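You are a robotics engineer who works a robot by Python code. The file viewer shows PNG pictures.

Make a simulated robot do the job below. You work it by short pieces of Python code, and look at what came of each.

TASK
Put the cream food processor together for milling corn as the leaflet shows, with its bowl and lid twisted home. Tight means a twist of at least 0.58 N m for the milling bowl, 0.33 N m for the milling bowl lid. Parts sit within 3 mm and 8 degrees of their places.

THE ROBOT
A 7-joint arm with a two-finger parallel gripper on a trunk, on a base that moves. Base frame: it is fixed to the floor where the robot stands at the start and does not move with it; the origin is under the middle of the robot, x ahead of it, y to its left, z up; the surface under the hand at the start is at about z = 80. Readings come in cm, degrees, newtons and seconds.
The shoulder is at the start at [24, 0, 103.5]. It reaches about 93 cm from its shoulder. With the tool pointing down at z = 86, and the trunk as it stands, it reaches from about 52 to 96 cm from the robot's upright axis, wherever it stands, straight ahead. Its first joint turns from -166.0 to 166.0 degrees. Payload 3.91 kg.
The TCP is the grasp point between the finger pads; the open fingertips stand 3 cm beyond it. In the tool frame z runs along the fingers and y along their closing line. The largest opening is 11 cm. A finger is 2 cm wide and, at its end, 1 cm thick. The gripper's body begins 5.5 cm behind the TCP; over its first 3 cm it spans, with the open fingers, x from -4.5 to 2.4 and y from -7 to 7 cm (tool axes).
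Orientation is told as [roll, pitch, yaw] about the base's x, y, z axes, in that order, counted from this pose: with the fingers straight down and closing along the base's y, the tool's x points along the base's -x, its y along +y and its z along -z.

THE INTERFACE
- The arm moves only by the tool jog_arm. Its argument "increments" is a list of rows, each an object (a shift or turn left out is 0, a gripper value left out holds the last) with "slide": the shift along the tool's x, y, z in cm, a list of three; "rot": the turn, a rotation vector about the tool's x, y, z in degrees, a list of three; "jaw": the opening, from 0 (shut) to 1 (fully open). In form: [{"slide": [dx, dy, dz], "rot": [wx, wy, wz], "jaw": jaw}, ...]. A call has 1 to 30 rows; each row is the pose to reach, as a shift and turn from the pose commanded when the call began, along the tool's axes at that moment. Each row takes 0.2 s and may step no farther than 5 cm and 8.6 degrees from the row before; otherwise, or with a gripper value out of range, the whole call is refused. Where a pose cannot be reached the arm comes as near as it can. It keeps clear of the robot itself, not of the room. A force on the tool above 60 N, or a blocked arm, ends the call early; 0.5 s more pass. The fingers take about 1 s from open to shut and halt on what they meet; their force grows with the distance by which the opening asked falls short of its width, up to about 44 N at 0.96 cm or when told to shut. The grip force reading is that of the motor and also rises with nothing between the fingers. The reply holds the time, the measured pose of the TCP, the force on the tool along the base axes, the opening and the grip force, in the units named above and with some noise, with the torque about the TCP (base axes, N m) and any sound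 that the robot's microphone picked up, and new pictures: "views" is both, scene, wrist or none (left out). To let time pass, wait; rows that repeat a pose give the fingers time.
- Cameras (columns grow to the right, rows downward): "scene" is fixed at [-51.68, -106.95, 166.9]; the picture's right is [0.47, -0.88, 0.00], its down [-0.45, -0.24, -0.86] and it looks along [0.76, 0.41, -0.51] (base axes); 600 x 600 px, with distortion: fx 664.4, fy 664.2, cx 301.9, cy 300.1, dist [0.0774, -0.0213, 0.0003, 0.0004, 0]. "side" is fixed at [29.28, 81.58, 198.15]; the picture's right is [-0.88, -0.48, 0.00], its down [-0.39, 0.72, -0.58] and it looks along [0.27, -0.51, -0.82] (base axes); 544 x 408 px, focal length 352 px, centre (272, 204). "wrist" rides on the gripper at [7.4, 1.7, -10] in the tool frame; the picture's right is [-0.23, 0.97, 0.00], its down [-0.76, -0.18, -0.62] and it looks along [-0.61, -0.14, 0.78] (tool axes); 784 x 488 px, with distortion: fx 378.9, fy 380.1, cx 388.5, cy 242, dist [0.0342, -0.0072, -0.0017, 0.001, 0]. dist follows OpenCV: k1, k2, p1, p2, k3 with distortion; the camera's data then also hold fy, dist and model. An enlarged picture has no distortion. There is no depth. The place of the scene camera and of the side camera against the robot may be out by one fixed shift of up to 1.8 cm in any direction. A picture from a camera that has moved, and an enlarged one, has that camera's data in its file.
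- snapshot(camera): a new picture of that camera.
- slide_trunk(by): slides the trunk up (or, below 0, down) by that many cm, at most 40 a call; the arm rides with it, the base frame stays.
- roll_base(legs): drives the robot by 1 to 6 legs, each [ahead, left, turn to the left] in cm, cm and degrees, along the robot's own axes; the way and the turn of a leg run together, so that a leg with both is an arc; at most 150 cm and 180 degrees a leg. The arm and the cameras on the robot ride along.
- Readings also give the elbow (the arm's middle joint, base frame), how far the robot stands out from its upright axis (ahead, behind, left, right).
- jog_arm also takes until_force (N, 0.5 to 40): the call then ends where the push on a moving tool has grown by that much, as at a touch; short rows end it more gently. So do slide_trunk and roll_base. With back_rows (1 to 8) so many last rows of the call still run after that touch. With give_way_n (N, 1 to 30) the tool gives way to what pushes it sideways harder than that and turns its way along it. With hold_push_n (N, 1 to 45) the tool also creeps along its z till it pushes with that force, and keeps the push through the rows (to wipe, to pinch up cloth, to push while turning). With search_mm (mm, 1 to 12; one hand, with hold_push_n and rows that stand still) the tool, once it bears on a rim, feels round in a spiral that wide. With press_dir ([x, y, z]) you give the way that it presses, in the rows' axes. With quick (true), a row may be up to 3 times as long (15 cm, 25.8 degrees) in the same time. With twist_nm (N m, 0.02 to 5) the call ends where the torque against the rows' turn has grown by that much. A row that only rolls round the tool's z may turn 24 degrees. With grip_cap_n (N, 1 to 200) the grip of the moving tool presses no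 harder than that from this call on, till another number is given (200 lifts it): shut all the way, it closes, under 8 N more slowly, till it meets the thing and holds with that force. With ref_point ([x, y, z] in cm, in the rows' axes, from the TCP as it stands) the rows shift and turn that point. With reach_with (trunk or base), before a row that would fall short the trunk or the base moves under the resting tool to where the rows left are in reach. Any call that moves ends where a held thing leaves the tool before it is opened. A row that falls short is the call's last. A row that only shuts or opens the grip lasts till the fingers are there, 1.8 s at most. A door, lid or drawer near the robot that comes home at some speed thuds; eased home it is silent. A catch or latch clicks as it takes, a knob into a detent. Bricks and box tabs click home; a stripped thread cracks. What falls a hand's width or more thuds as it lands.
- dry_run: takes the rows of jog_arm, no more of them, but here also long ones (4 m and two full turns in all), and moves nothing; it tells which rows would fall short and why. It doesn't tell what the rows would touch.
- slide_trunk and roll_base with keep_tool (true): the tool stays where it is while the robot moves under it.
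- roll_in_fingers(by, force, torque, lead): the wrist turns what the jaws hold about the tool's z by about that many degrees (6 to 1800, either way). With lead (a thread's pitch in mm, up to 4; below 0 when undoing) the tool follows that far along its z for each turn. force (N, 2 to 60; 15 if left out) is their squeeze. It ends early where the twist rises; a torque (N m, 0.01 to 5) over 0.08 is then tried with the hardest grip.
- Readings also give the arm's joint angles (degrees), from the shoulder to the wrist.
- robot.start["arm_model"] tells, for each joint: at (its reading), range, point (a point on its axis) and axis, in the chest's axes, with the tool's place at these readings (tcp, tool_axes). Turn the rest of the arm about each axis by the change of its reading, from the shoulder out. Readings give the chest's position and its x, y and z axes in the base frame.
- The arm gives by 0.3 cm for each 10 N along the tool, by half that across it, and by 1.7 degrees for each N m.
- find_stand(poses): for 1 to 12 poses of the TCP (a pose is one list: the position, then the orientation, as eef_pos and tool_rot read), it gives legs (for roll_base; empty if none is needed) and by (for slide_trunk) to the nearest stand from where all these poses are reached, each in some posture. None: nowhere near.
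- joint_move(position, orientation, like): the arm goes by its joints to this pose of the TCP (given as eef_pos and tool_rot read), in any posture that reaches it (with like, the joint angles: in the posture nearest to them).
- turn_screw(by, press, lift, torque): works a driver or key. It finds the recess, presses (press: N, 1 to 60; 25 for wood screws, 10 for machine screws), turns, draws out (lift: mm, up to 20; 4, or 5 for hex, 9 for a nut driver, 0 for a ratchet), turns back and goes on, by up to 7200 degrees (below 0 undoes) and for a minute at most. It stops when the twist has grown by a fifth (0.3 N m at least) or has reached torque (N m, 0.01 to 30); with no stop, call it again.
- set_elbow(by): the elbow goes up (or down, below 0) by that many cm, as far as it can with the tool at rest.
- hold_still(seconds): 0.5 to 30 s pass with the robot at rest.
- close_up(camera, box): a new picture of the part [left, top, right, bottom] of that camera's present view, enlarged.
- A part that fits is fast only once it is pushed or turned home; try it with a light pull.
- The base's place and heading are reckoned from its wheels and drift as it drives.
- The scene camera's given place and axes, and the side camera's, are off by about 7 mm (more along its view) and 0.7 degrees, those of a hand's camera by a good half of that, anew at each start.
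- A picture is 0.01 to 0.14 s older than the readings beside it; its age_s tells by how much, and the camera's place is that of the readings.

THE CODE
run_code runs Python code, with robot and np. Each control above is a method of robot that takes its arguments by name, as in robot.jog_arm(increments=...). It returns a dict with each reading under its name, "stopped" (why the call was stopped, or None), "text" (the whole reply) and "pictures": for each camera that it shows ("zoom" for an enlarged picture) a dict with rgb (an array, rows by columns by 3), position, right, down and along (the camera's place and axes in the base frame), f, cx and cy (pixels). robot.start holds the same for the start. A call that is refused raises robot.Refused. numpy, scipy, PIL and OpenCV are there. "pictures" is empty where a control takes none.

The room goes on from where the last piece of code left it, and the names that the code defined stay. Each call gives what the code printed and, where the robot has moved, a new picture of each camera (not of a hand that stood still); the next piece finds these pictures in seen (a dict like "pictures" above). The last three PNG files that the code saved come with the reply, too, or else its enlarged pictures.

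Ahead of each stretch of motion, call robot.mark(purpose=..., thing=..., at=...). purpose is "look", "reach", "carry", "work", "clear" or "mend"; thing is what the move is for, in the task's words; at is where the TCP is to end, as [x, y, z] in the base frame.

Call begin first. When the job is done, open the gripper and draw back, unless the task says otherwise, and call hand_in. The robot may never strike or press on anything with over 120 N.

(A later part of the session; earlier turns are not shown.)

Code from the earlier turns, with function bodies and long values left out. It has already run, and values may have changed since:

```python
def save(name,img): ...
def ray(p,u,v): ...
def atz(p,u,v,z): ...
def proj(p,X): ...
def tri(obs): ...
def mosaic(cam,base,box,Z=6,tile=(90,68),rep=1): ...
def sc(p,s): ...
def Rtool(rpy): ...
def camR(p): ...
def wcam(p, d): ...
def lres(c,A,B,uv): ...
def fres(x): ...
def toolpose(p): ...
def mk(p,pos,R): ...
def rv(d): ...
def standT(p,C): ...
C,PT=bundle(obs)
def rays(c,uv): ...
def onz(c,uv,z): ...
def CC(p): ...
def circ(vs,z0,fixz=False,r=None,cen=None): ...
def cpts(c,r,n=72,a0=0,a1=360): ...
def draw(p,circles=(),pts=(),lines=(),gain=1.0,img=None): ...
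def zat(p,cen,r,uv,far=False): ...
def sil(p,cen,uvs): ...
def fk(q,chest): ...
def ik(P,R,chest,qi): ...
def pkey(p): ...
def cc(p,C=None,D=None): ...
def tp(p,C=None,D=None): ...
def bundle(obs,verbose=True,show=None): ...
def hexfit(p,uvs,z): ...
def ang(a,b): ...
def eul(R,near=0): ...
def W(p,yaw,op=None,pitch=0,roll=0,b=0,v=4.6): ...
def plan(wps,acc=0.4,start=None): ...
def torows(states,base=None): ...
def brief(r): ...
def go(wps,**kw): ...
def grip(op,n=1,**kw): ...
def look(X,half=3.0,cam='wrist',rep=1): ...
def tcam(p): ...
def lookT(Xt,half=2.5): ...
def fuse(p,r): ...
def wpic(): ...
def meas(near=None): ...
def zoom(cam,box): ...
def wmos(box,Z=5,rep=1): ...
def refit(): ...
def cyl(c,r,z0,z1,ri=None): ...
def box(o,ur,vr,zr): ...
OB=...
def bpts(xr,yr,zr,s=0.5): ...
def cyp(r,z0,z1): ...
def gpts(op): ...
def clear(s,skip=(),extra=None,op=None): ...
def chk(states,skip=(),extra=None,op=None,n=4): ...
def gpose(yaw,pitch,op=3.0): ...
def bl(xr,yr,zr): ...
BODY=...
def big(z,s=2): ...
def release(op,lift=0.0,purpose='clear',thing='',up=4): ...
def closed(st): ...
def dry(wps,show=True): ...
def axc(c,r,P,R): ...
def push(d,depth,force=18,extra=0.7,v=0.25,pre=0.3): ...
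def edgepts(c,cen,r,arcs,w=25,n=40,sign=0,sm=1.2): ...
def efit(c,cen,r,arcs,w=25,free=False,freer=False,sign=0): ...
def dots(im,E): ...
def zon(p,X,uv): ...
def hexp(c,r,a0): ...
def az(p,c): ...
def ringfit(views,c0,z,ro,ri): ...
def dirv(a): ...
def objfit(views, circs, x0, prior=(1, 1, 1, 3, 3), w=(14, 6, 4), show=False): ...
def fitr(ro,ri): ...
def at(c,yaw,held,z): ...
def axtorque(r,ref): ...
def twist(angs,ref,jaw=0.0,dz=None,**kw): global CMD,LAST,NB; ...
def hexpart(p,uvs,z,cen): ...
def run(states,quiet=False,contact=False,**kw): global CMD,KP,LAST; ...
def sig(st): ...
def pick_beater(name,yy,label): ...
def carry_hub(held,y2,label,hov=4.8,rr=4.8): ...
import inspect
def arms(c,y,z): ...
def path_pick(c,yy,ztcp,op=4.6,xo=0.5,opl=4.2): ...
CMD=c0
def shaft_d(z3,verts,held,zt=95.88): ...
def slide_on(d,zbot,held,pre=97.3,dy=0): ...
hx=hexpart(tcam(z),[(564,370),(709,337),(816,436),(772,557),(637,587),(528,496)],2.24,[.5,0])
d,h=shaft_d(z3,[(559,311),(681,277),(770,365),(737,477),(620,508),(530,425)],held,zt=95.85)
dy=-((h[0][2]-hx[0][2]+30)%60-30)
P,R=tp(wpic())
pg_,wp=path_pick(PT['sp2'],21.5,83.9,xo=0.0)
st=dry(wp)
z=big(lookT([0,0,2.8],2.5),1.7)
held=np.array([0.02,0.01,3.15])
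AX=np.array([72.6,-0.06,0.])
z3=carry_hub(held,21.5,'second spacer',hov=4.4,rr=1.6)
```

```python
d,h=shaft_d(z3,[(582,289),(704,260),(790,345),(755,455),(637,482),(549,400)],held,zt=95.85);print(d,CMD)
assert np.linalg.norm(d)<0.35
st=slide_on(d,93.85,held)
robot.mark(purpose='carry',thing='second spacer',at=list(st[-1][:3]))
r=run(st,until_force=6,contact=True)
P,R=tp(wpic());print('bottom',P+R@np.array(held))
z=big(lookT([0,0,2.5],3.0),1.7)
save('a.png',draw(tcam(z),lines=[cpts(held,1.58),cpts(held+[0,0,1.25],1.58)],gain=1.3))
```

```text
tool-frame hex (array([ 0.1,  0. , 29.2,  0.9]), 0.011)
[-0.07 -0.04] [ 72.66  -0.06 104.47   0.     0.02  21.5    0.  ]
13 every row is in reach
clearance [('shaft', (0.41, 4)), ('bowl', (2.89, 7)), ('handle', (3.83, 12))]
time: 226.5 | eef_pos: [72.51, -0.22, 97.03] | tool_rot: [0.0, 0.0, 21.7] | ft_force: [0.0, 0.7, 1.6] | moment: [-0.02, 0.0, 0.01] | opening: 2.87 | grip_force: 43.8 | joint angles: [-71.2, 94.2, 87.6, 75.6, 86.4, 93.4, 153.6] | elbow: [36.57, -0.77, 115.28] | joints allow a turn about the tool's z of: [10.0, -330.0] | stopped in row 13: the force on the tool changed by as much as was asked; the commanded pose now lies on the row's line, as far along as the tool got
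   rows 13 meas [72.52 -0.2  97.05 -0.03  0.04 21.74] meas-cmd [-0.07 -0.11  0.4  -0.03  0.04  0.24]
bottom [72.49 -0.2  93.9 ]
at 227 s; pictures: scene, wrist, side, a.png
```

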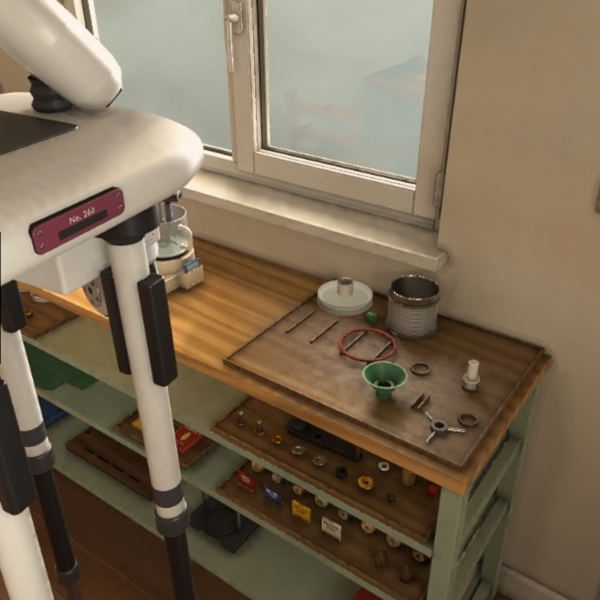

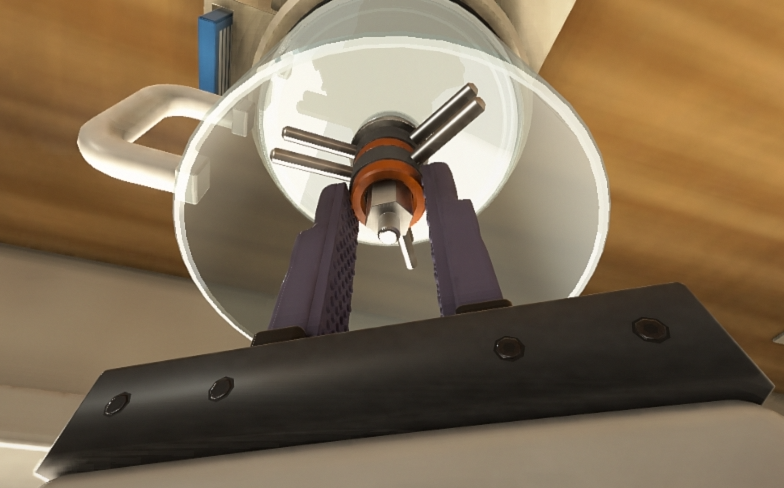

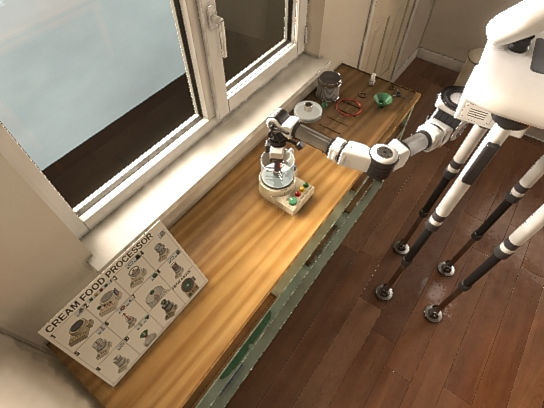

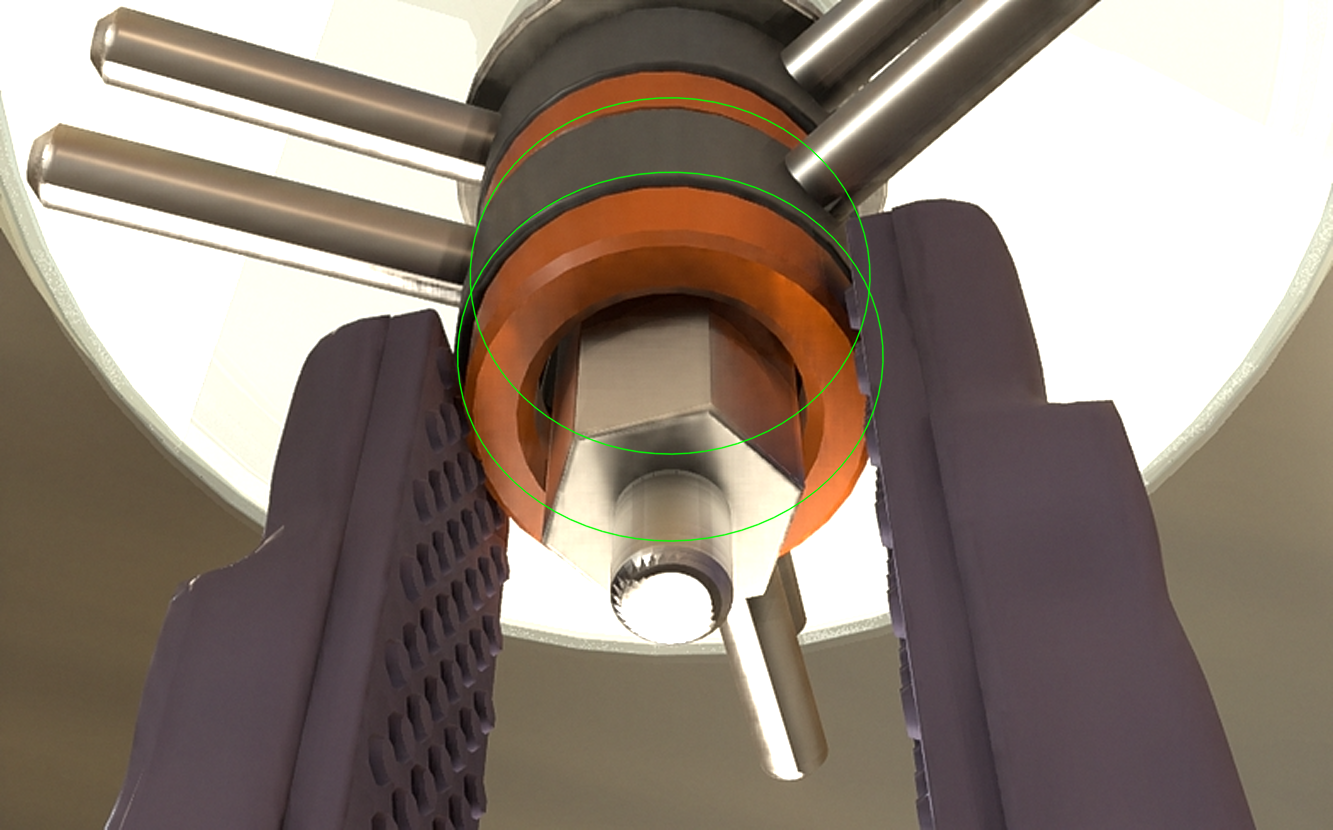

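```python
release(4.0,0.05,thing='second spacer',up=10)
yy=49.9;pg_=PT['b3']+[0,0,2.25]-Rtool([0,0,yy])@[0.5,0,0]
OB['b3']=arms(PT['b3'],yy,81.35);OB['b3h']=cyl(PT['b3'],1.6,80.7,82)
wp=[W([CMD[0],CMD[1],105],CMD[5],b=2.5),W([pg_[0]+7,pg_[1]+18,102],yy,4.6,b=12),W(pg_+[0,0,9],yy,4.6,0,b=4),W(pg_+[0,0,3.5],yy,4.6,v=2.5)]
st=dry(wp);chk(st[1:],n=6);print(sig(st))
robot.mark(purpose='reach',thing='third beater',at=list(pg_))
r=run(st)
z=big(look(PT['b3'],3.0),1.7)
save('a.png',draw(z,lines=[hexp(PT['b3'],1.05,yy+30),cpts(PT['b3'],1.55)],gain=1.2));print(CMD)
```

```text
25 every row is in reach
clearance [('shaft', (2.17, 0)), ('b3h', (2.83, 23)), ('bowl', (2.88, 0)), ('b3', (3.11, 23)), ('floor', (4.02, 23)), ('handle', (4.18, 0))]
[0.18 0.14 0.18 0.09 0.11 0.09]
time: 232.8 | eef_pos: [46.57, -84.13, 87.94] | tool_rot: [0.1, -0.3, 50.2] | ft_force: [0.0, 0.5, -0.4] | moment: [0.02, -0.01, -0.05] | opening: 4.59 | grip_force: 0.0 | joint angles: [20.7, 96.8, 103.2, 88.1, 82.6, 77.3, 22.6] | elbow: [53.71, -49.21, 116.07] | joints allow a turn about the tool's z of: [150.0, -210.0]
   rows 25 meas [ 46.58 -84.1   87.92   0.16  -0.21  50.21] meas-cmd [ 0.11 -0.13  0.18  0.16 -0.21  0.31]
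[ 46.58 -84.07  87.87   0.02   0.03  49.97   4.6 ]
at 233 s; pictures: scene, wrist, side, a.png
```

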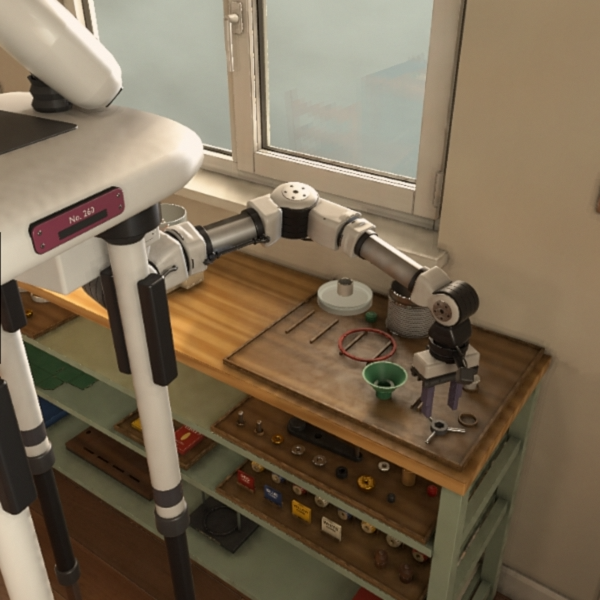

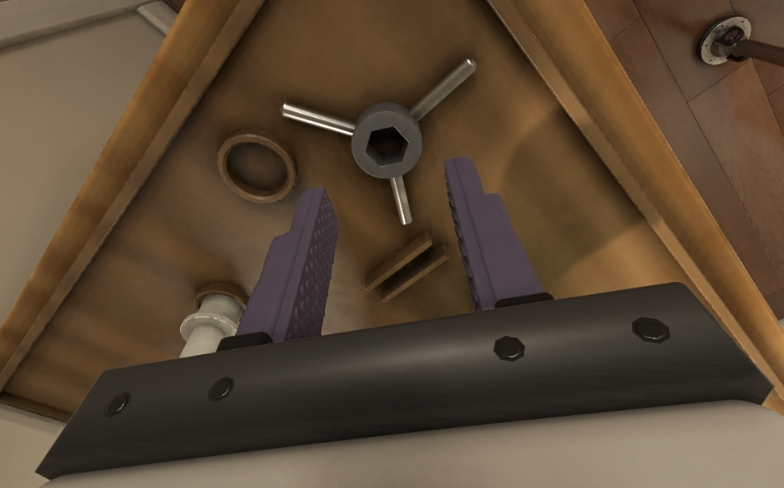

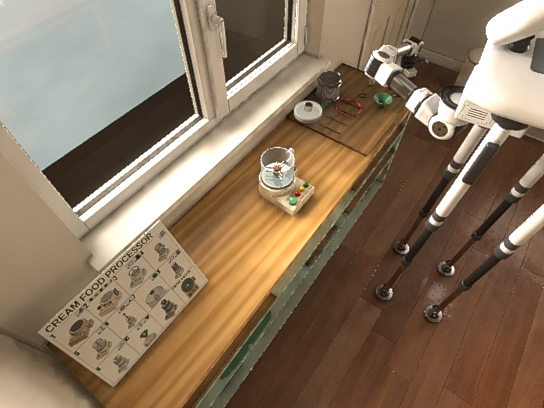

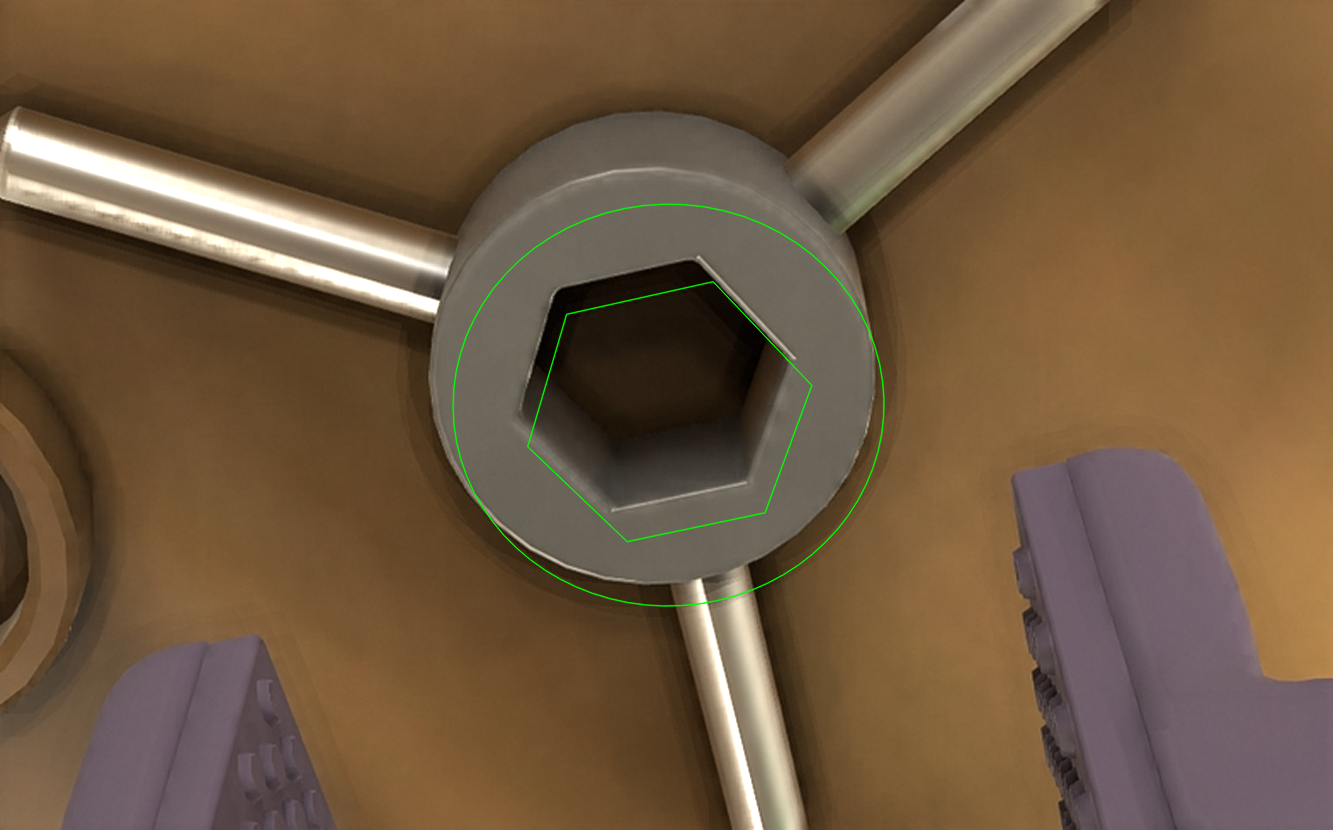

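```python
h=hexpart(tcam(z),[(553,289),(699,256),(795,357),(749,484),(612,512),(517,413)],CMD[2]-81.99,[.5,0]);print(h)
c=CMD[:3]+Rtool(CMD[3:6])@np.r_[h[0][:2],CMD[2]-81.99];print(c)
pg_=c+[0,0,2.24]-Rtool([0,0,yy])@[0.5,0,0]
st=dry([W(pg_+[0,0,1.8],yy,4.6,b=1,v=2.0),W(pg_,yy,4.4,v=1.0)])
robot.mark(purpose='reach',thing='third beater',at=list(pg_))
r=run(closed(st))
z=big(lookT([0.6,0,2.8],3.0),1.7)
save('a.png',draw(tcam(z),lines=[hexp([.5,0,2.27],1.0,30),cpts([.5,0,2.27],1.55),cpts([.5,0,3.55],1.58)],gain=1.2))
```

```text
(array([  0.75,   0.11, -29.26,   1.02]), 0.012)
[ 46.   -84.57  81.99]
4 every row is in reach
time: 234.5 | eef_pos: [46.37, -84.11, 84.26] | tool_rot: [-0.2, -0.1, 50.2] | ft_force: [-0.3, -0.2, 0.8] | mean force: [0.18, 0.01, 0.24] | moment: [-0.01, 0.0, 0.05] | opening: 3.09 | grip_force: 44.5 | joint angles: [21.5, 94.0, 105.7, 87.6, 85.3, 74.7, 21.9] | elbow: [53.75, -49.99, 114.0] | joints allow a turn about the tool's z of: [150.0, -210.0]
   rows 6 meas [ 46.37 -84.09  84.28  -0.14  -0.17  50.09] meas-cmd [ 0.04  0.1   0.05 -0.14 -0.17  0.19]
at 235 s; pictures: scene, wrist, side, a.png
```

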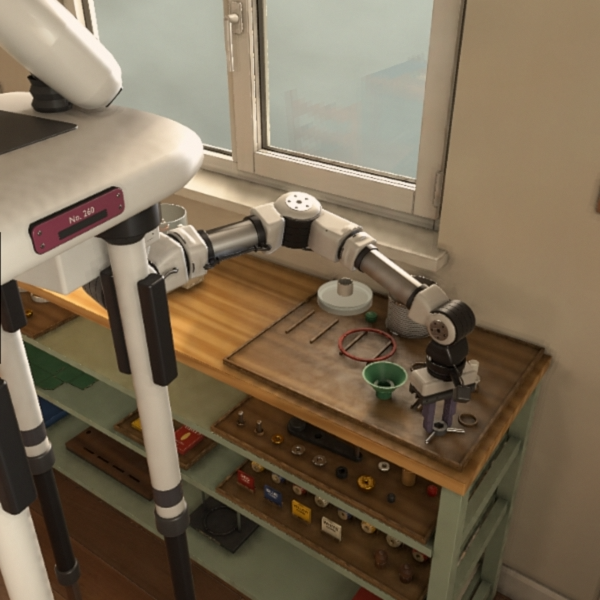

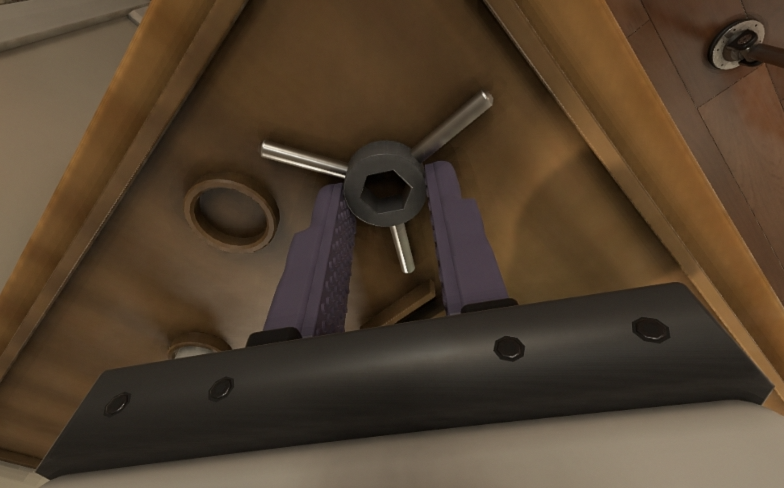

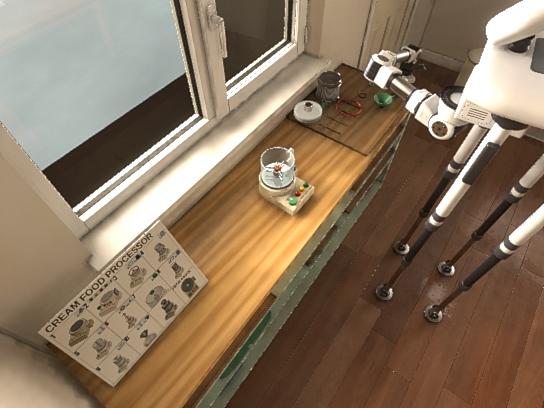

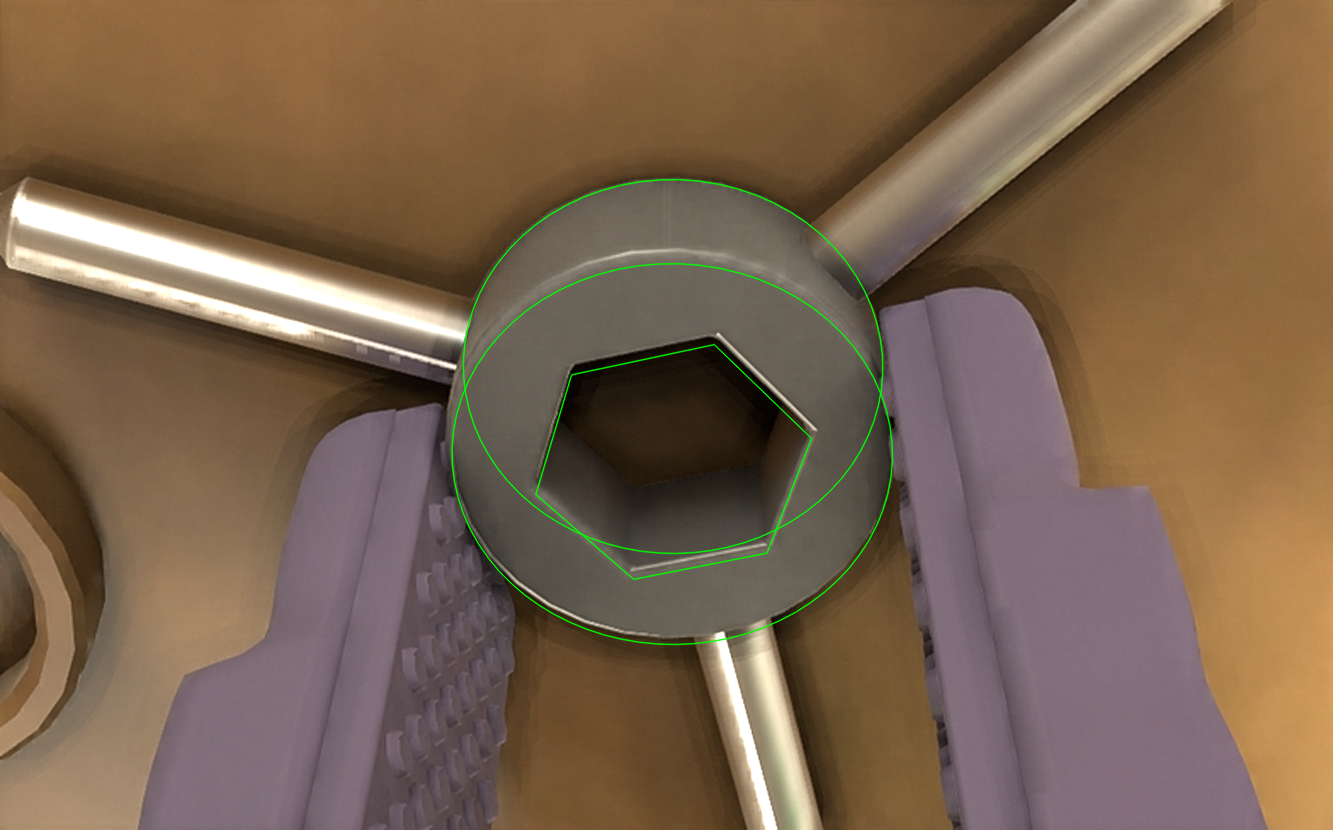

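```python
del OB['b3'],OB['b3h']
hx=hexpart(tcam(z),[(570,364),(718,333),(816,429),(767,545),(631,571),(535,484)],2.26,[.5,0]);print(hx)
held=np.array([hx[0][0],hx[0][1],3.5]);y2=22.5+((hx[0][2]+60)%60-30);print(held,y2)
z3=carry_hub(held,y2,'third beater')
```

```text
(array([  0.58,   0.03, -29.43,   1.01]), 0.007)
[0.58 0.03 3.5 ] 23.069379527800333
26 every row is in reach
clearance [('bowl', (3.67, 22)), ('shaft', (4.79, 23)), ('handle', (4.96, 22)), ('hop', (5.22, 0))]
time: 240.1 | eef_pos: [73.11, 0.33, 105.13] | tool_rot: [-0.2, 0.0, 23.3] | ft_force: [-0.8, -0.3, 0.7] | moment: [0.03, -0.01, -0.05] | opening: 3.09 | grip_force: 44.2 | joint angles: [-68.9, 101.2, 84.5, 69.4, 81.2, 98.9, 154.8] | elbow: [37.59, -2.03, 119.67] | joints allow a turn about the tool's z of: [10.0, -330.0]
   rows 26 meas [ 73.11   0.35 105.13  -0.21   0.03  23.29] meas-cmd [-0.03  0.2  -0.09 -0.21  0.03  0.22]
at 240 s; pictures: scene, wrist, side, a.png
```

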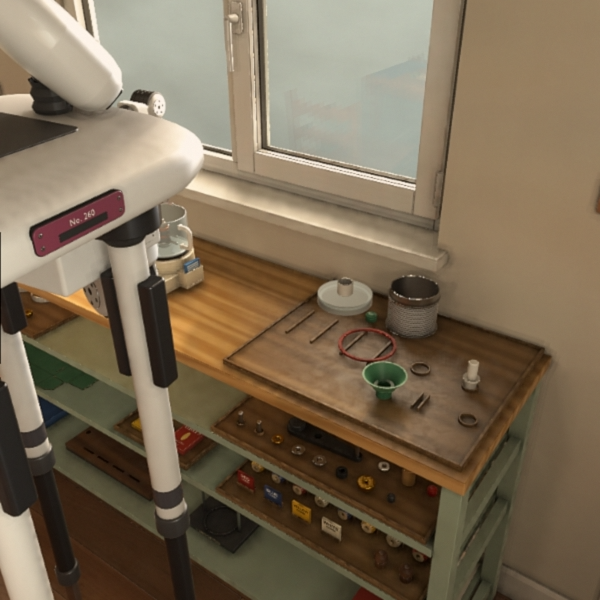

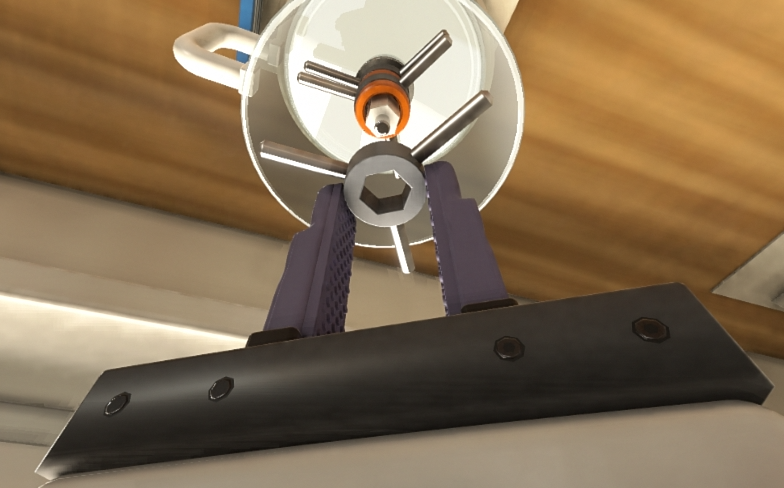

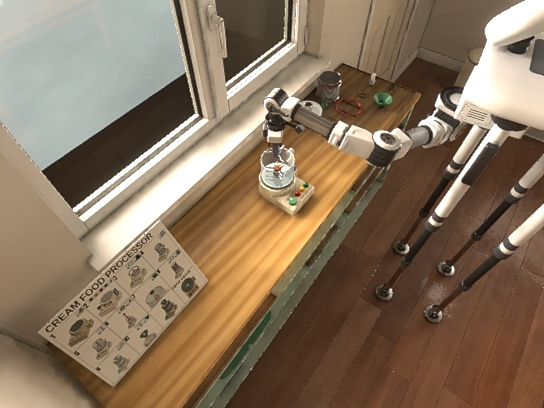

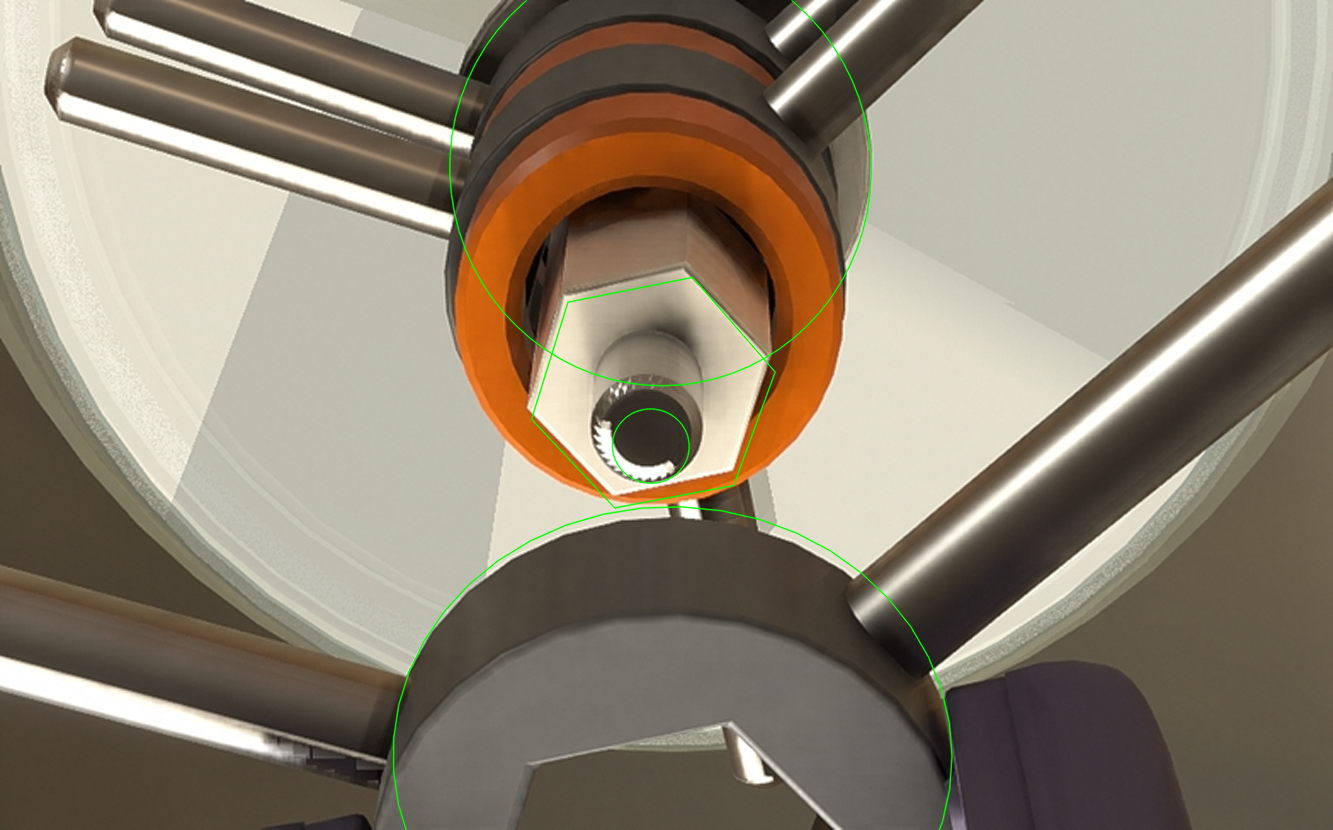

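```python
held[0]=0.555
d,h=shaft_d(z3,[(563,295),(685,267),(768,356),(732,468),(613,495),(527,407)],held,zt=95.85);print(d,CMD)
assert np.linalg.norm(d)<0.35
st=slide_on(d,94.6,held)
robot.mark(purpose='carry',thing='third beater',at=list(st[-1][:3]))
r=run(st,until_force=6,contact=True)
P,R=tp(wpic());print('bottom',P+R@np.array(held))
z=big(lookT([0.5,0,2.5],3.5),1.7)
save('a.png',draw(tcam(z),lines=[cpts(held,1.58),cpts(held+[0,0,.75],1.58)],gain=1.3))
```

```text
tool-frame hex (array([  0.67,  -0.16, -29.39,   0.9 ]), 0.011)
[-0.03 -0.22] [ 73.11   0.22 105.16  -0.04   0.01  23.1    0.  ]
12 every row is in reach
clearance [('shaft', (0.32, 11)), ('bowl', (2.66, 11)), ('handle', (4.15, 11))]
time: 244.2 | eef_pos: [73.2, 0.05, 98.16] | tool_rot: [-0.1, -0.1, 23.3] | ft_force: [-0.7, 0.3, 1.2] | moment: [0.0, -0.01, 0.01] | opening: 3.09 | grip_force: 43.9 | joint angles: [-70.2, 96.0, 88.0, 73.6, 84.7, 93.5, 152.9] | elbow: [36.89, -0.89, 115.85] | joints allow a turn about the tool's z of: [10.0, -330.0] | stopped in row 12: the force on the tool changed by as much as was asked; the commanded pose now lies on the row's line, as far along as the tool got
   rows 12 meas [73.21  0.07 98.19 -0.13 -0.1  23.38] meas-cmd [ 0.13  0.07  0.44 -0.13 -0.1   0.28]
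bottom [72.7  -0.13 94.69]
at 244 s; pictures: scene, wrist, side, a.png
```

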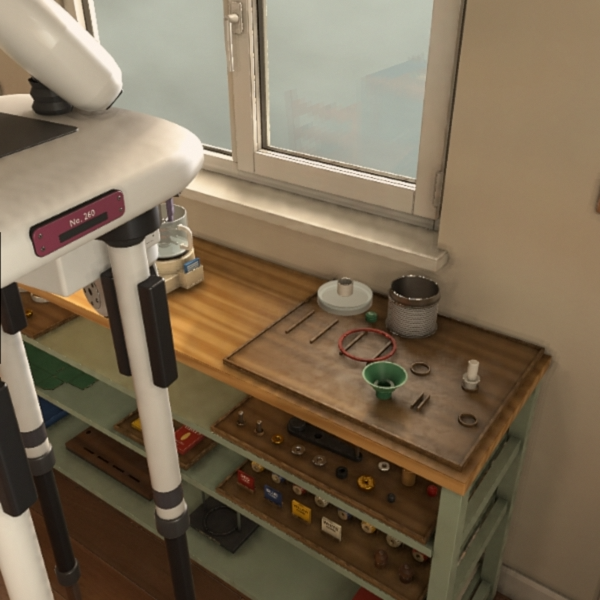

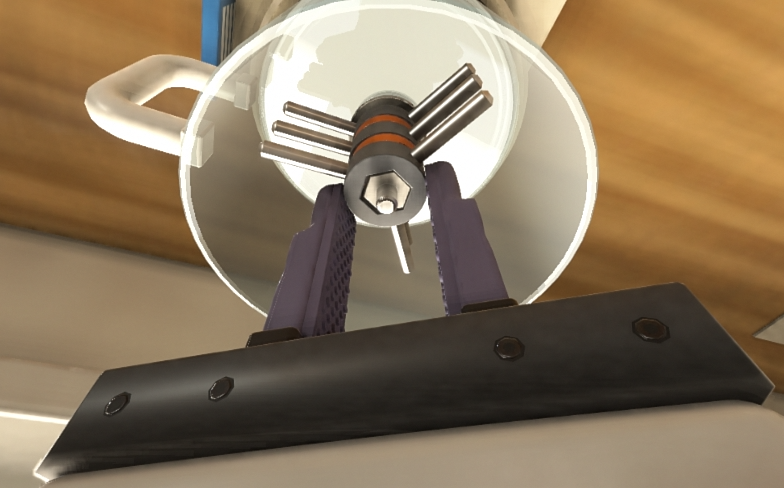

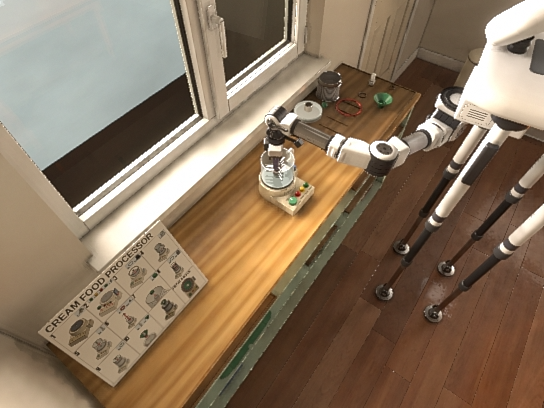

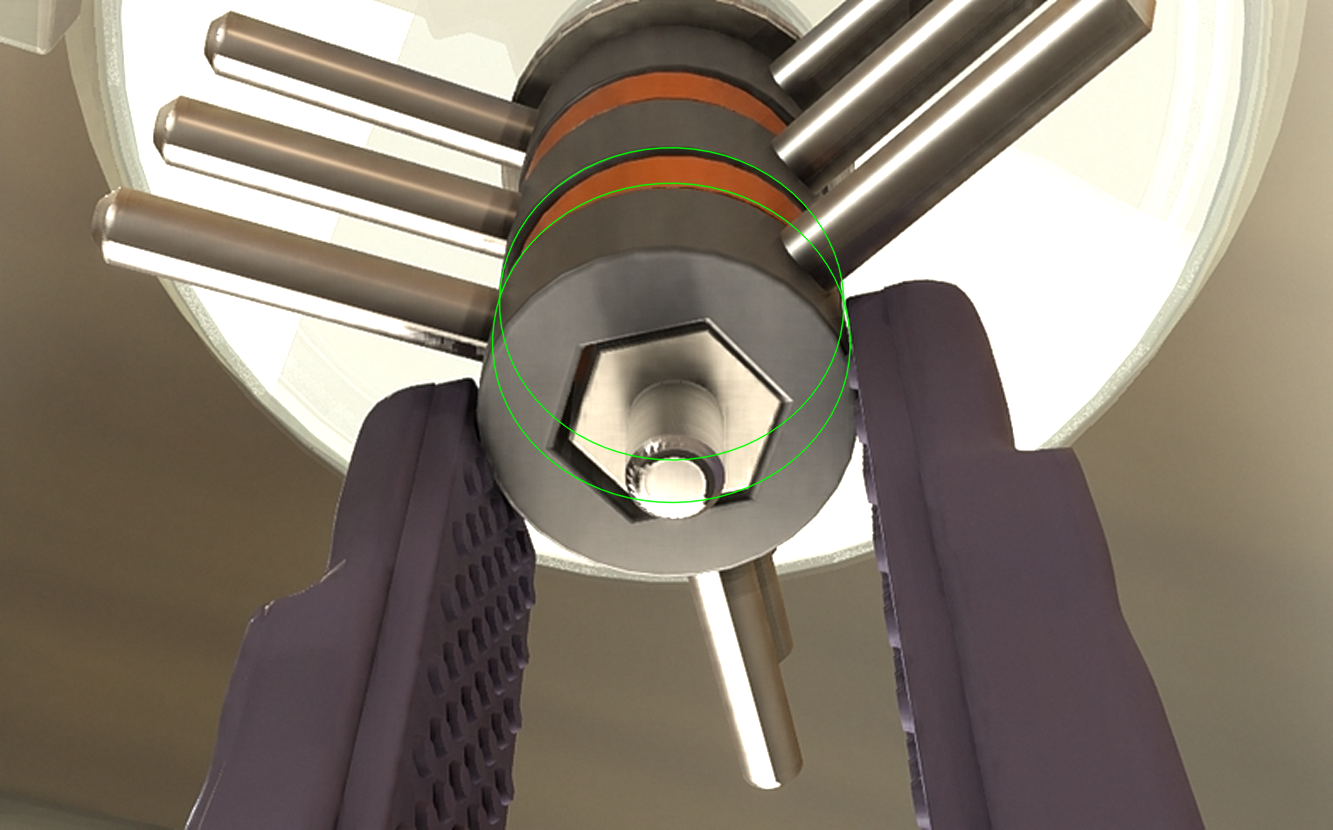

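```python
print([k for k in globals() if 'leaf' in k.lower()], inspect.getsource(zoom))
import glob,os;print(sorted(glob.glob('*.png')))
za=zoom('side',[95,275,215,365]);save('a.png',np.clip(big(za,2.2)['rgb'],0,255).astype(np.uint8))
zs=look(PT['nut'],4,'scene',rep=2);save('b.png',draw(big(zs,1.5),circles=[[*PT['nut'],1.41]],gain=1.6))
```

```text
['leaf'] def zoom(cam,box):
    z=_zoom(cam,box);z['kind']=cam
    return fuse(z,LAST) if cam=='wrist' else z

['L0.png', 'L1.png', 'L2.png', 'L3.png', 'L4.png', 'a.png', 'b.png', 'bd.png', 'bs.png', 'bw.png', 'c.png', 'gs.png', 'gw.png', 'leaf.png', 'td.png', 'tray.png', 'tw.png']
at 244 s; pictures: a.png, b.png
```

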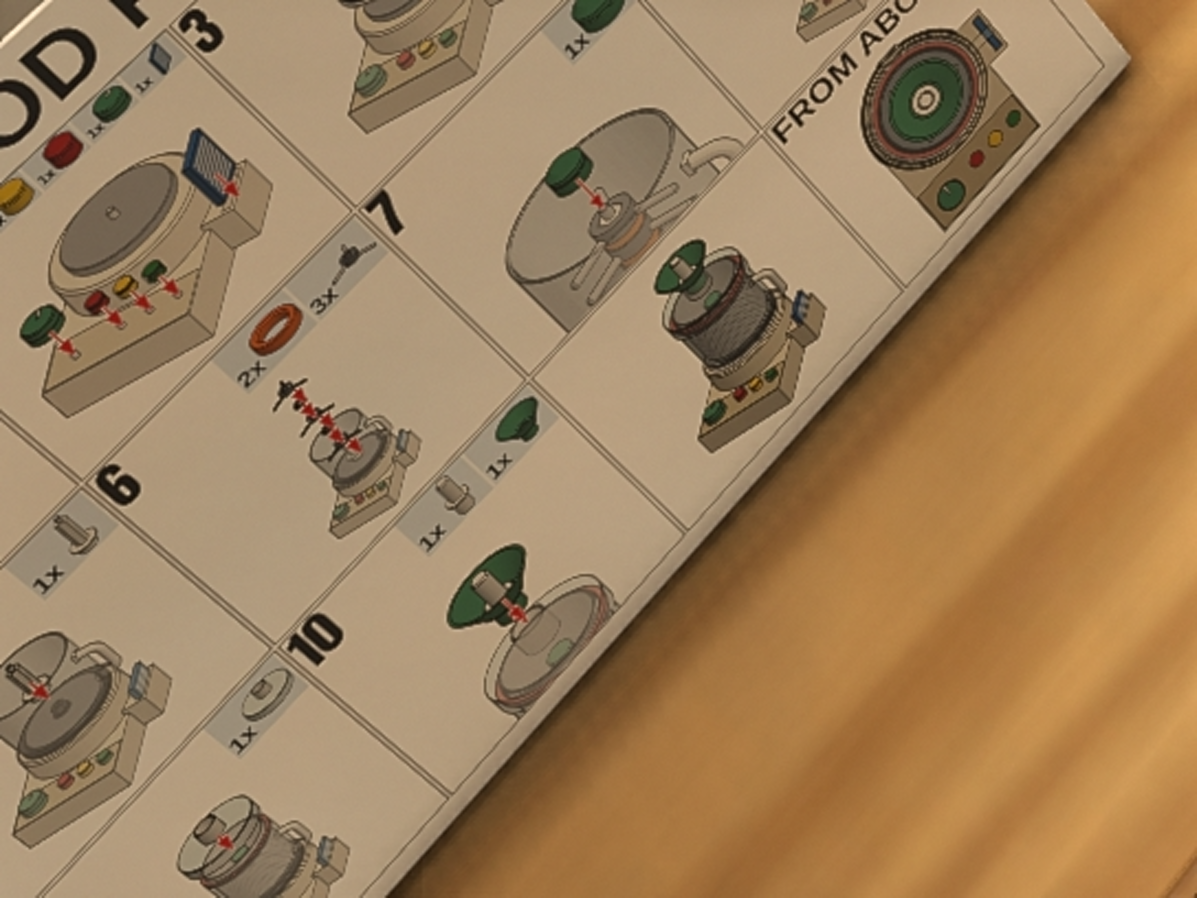

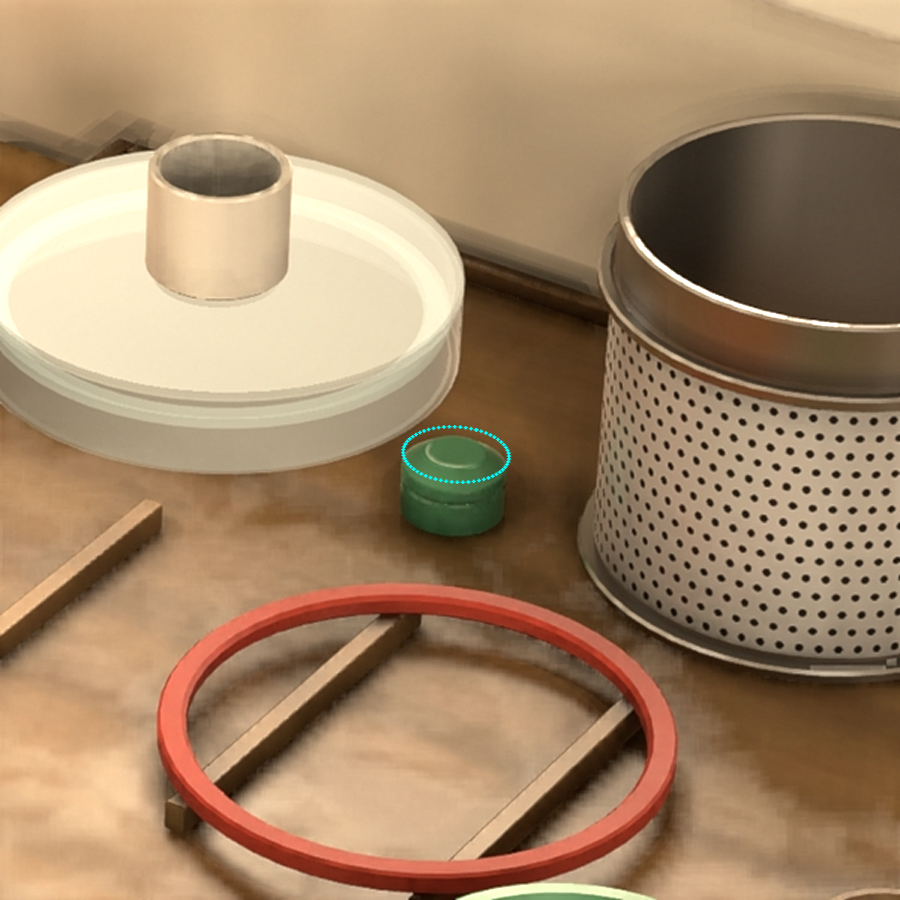

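```python
cn=PT['nut'].copy();print(cn)
res=[]
for yw in range(-50,290,10):
    for pt in (-25,-20,-15,-10,-5,0,5,10,15,20):
        R=Rtool([0,0,yw])@rv([0,pt,0])
        p=np.array([cn[0],cn[1],81.75])-R@[0,0,2.2]
        s=np.r_[p,eul(R,yw),4.4]
        c=clear(s,skip=('nut','floor'));k=min(c,key=c.get);res.append((round(c[k],2),yw,pt,k))
for pt in (0,-5,5,-10,10,-15,15,-20,20):
    print(pt,sorted([r_ for r_ in res if r_[2]==pt],reverse=True)[:4])
```

```text
[ 76.42 -57.97  82.52]
0 [(0.92, 100, 0, 'lid'), (0.77, 90, 0, 'scrfl'), (0.48, 110, 0, 'lid'), (0.3, 120, 0, 'lid')]
-5 [(0.35, 100, -5, 'scrfl'), (0.32, 110, -5, 'scrfl'), (0.1, 90, -5, 'scrfl'), (0.01, 280, -5, 'screen')]
5 [(0.96, 80, 5, 'scrfl'), (0.93, 90, 5, 'sill'), (0.75, 100, 5, 'lid'), (0.32, 110, 5, 'lid')]
-10 [(0.58, 280, -10, 'lid'), (0.51, 270, -10, 'screen'), (0.44, 250, -10, 'screen'), (0.4, 260, -10, 'screen')]
10 [(0.92, 90, 10, 'sill'), (0.92, 80, 10, 'sill'), (0.91, 70, 10, 'scrfl'), (0.58, 100, 10, 'lid')]
-15 [(0.98, 270, -15, 'lid'), (0.92, 260, -15, 'sill'), (0.92, 250, -15, 'sill'), (0.44, 280, -15, 'lid')]
15 [(0.98, 90, 15, 'lid'), (0.92, 80, 15, 'sill'), (0.92, 70, 15, 'sill'), (0.44, 100, 15, 'lid')]
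-20 [(1.02, 260, -20, 'sill'), (0.8, 250, -20, 'sill'), (0.76, 270, -20, 'lid'), (0.32, 280, -20, 'lid')]
20 [(1.02, 80, 20, 'sill'), (0.78, 70, 20, 'sill'), (0.76, 90, 20, 'lid'), (0.32, 100, 20, 'lid')]
at 244 s; pictures: none, as the robot has not moved
```

```python
for z0 in np.arange(-5,-30,-1.5):
    m=(BODY[:,2]<=z0)&(BODY[:,2]>z0-1.5)
    if m.any(): print(z0,BODY[m].min(0),BODY[m].max(0))
for yw in (90,93,96,99):
  for zt in (83.95,84.2):
    s=np.r_[cn[0],cn[1],zt,0,0,yw,4.2];c=clear(s,skip=('nut',));print(yw,zt,sorted((round(v,2),k) for k,v in c.items())[:6])
P,R=tp(wpic())
zs=look(P+[0,0,10],14,'scene',rep=2);zs=big(zs,1.7)
save('a.png',draw(zs,pts=list(P+BODY[::7]@R.T),gain=1.2))
```

```text
-5.0 [-4.5  -5.6  -6.14] [ 2.4  5.6 -5.5]
-6.5 [-4.5  -5.6  -7.97] [ 2.4   5.6  -6.73]
-8.0 [-4.5  -5.6  -9.44] [ 8.79  5.6  -8.07]
-9.5 [ -3.53  -5.6  -11.  ] [ 9.92  5.6  -9.54]
-11.0 [ -3.53  -3.54 -12.27] [  8.97   3.54 -11.1 ]
-12.5 [ -3.98  -3.99 -13.5 ] [  4.     3.99 -12.5 ]
-14.0 [ -3.98  -3.99 -14.5 ] [  4.     3.99 -14.5 ]
-15.5 [ -3.98  -3.99 -16.5 ] [  4.     3.99 -15.5 ]
-17.0 [ -5.37  -5.39 -18.  ] [  5.4    5.39 -17.  ]
-18.5 [ -5.37  -5.39 -19.  ] [  5.4    5.39 -19.  ]
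-20.0 [ -5.37  -5.39 -21.  ] [  5.4    5.39 -20.  ]
-21.5 [ -5.37  -5.39 -22.  ] [  5.4    5.39 -22.  ]
-23.0 [ -5.37  -5.39 -24.  ] [  5.4    5.39 -23.  ]
-24.5 [ -5.37  -5.39 -25.  ] [  5.4    5.39 -25.  ]
90 83.95 [(0.23, 'floor'), (0.77, 'scrfl'), (1.06, 'sill'), (1.16, 'screen'), (1.49, 'lid'), (2.16, 'scrfoot')]
90 84.2 [(0.48, 'floor'), (0.81, 'sill'), (0.84, 'scrfl'), (1.16, 'screen'), (1.56, 'lid'), (2.17, 'scrfoot')]
93 83.95 [(0.23, 'floor'), (0.88, 'scrfl'), (1.05, 'sill'), (1.27, 'screen'), (1.32, 'lid'), (2.27, 'scrfoot')]
93 84.2 [(0.48, 'floor'), (0.8, 'sill'), (0.94, 'scrfl'), (1.27, 'screen'), (1.4, 'lid'), (2.28, 'scrfoot')]
96 83.95 [(0.23, 'floor'), (0.95, 'scrfl'), (1.05, 'sill'), (1.16, 'lid'), (1.35, 'screen'), (2.39, 'scrfoot')]
96 84.2 [(0.48, 'floor'), (0.8, 'sill'), (1.01, 'scrfl'), (1.25, 'lid'), (1.35, 'screen'), (2.39, 'scrfoot')]
99 83.95 [(0.23, 'floor'), (1.0, 'lid'), (1.0, 'scrfl'), (1.05, 'sill'), (1.4, 'screen'), (2.5, 'rring')]
99 84.2 [(0.48, 'floor'), (0.8, 'sill'), (1.06, 'scrfl'), (1.1, 'lid'), (1.4, 'screen'), (2.5, 'rring')]
at 244 s; pictures: a.png
```

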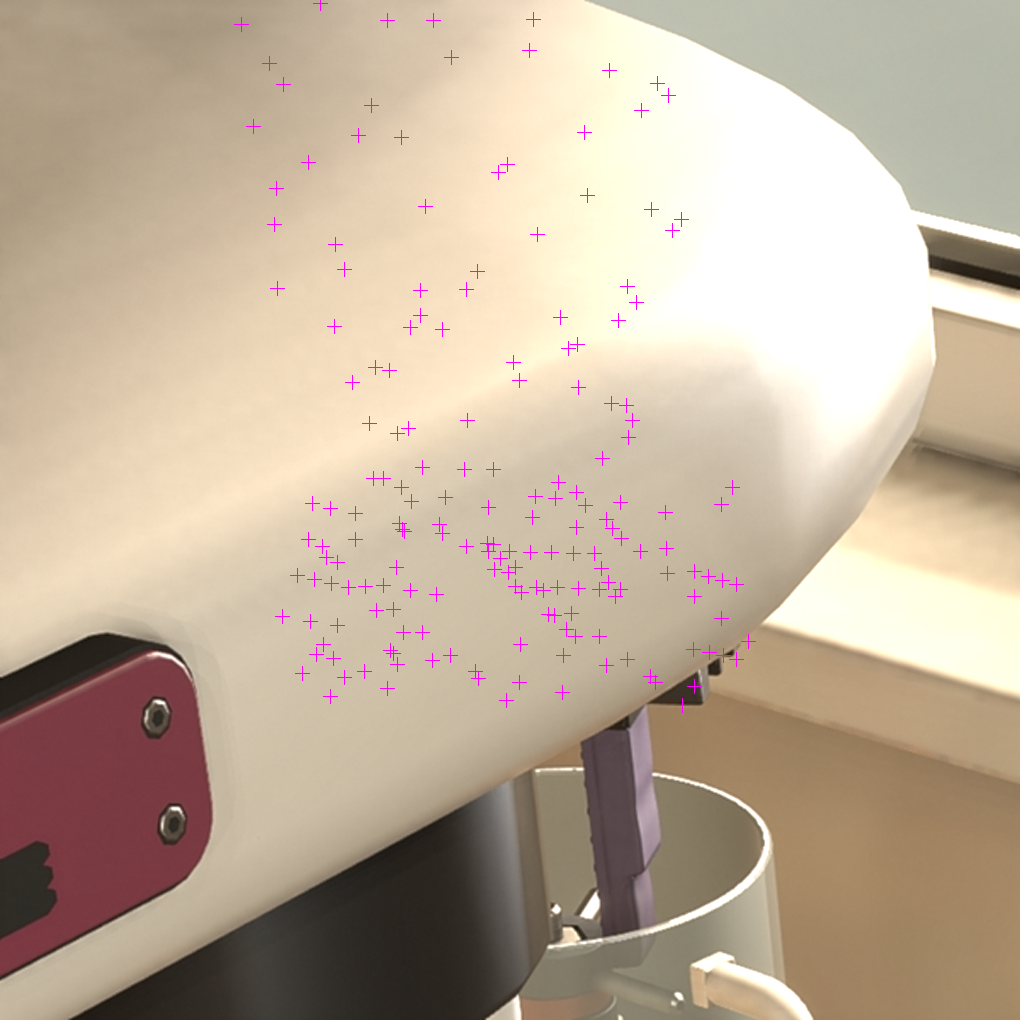

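```python
def dense(st,k=4,s0=None):
    S=np.vstack([CMD if s0 is None else s0,st]);t=np.linspace(0,len(S)-1,(len(S)-1)*k+1)
    return np.array([np.interp(t,np.arange(len(S)),S[:,j]) for j in range(7)]).T
c0=CMD.copy();CMD[6]=4.2
for yw in (88,92,96):
  for rl in (0,-4,-7):
    pg_=np.array([cn[0],cn[1],83.95])
    wp=[W([CMD[0],CMD[1],105],CMD[5],b=2.5),W([68,-30,104],60,4.6,b=10),W(pg_+[-4,1,11],yw,4.6,roll=rl,b=5),W(pg_+[-0.6,0.1,2.6],yw,4.6,roll=rl,b=1,v=2),W(pg_,yw,4.2,v=0.8)]
    st=plan(wp);print(yw,rl,len(st),end=' ');chk(dense(st)[16:],n=6)
CMD=c0
```

```text
88 0 24 clearance [('floor', (0.23, 80)), ('nut', (0.35, 71)), ('sill', (0.43, 75)), ('scrfl', (0.69, 80)), ('screen', (1.08, 80)), ('lid', (1.61, 80))]
88 -4 24 clearance [('floor', (0.23, 80)), ('nut', (0.49, 72)), ('sill', (0.6, 76)), ('scrfl', (0.69, 80)), ('screen', (1.08, 79)), ('lid', (1.61, 80))]
88 -7 24 clearance [('floor', (0.23, 80)), ('nut', (0.56, 75)), ('sill', (0.69, 76)), ('scrfl', (0.69, 80)), ('screen', (1.08, 79)), ('lid', (1.6, 68))]
92 0 24 clearance [('floor', (0.23, 80)), ('sill', (0.33, 75)), ('nut', (0.36, 71)), ('scrfl', (0.84, 80)), ('screen', (1.24, 80)), ('lid', (1.38, 80))]
92 -4 24 clearance [('floor', (0.23, 80)), ('nut', (0.49, 72)), ('sill', (0.49, 76)), ('scrfl', (0.84, 80)), ('screen', (1.24, 80)), ('lid', (1.38, 80))]
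92 -7 24 clearance [('floor', (0.23, 80)), ('nut', (0.56, 75)), ('sill', (0.58, 76)), ('scrfl', (0.84, 80)), ('screen', (1.24, 80)), ('lid', (1.38, 80))]
96 0 24 clearance [('floor', (0.23, 80)), ('sill', (0.25, 74)), ('nut', (0.37, 71)), ('scrfl', (0.95, 80)), ('lid', (1.16, 80)), ('screen', (1.35, 80))]
96 -4 24 clearance [('floor', (0.23, 80)), ('sill', (0.42, 76)), ('nut', (0.5, 72)), ('scrfl', (0.95, 80)), ('lid', (1.16, 80)), ('screen', (1.35, 80))]
96 -7 24 clearance [('floor', (0.23, 80)), ('sill', (0.5, 76)), ('nut', (0.57, 75)), ('scrfl', (0.95, 80)), ('lid', (1.16, 80)), ('screen', (1.35, 80))]
at 244 s; pictures: none, as the robot has not moved
```

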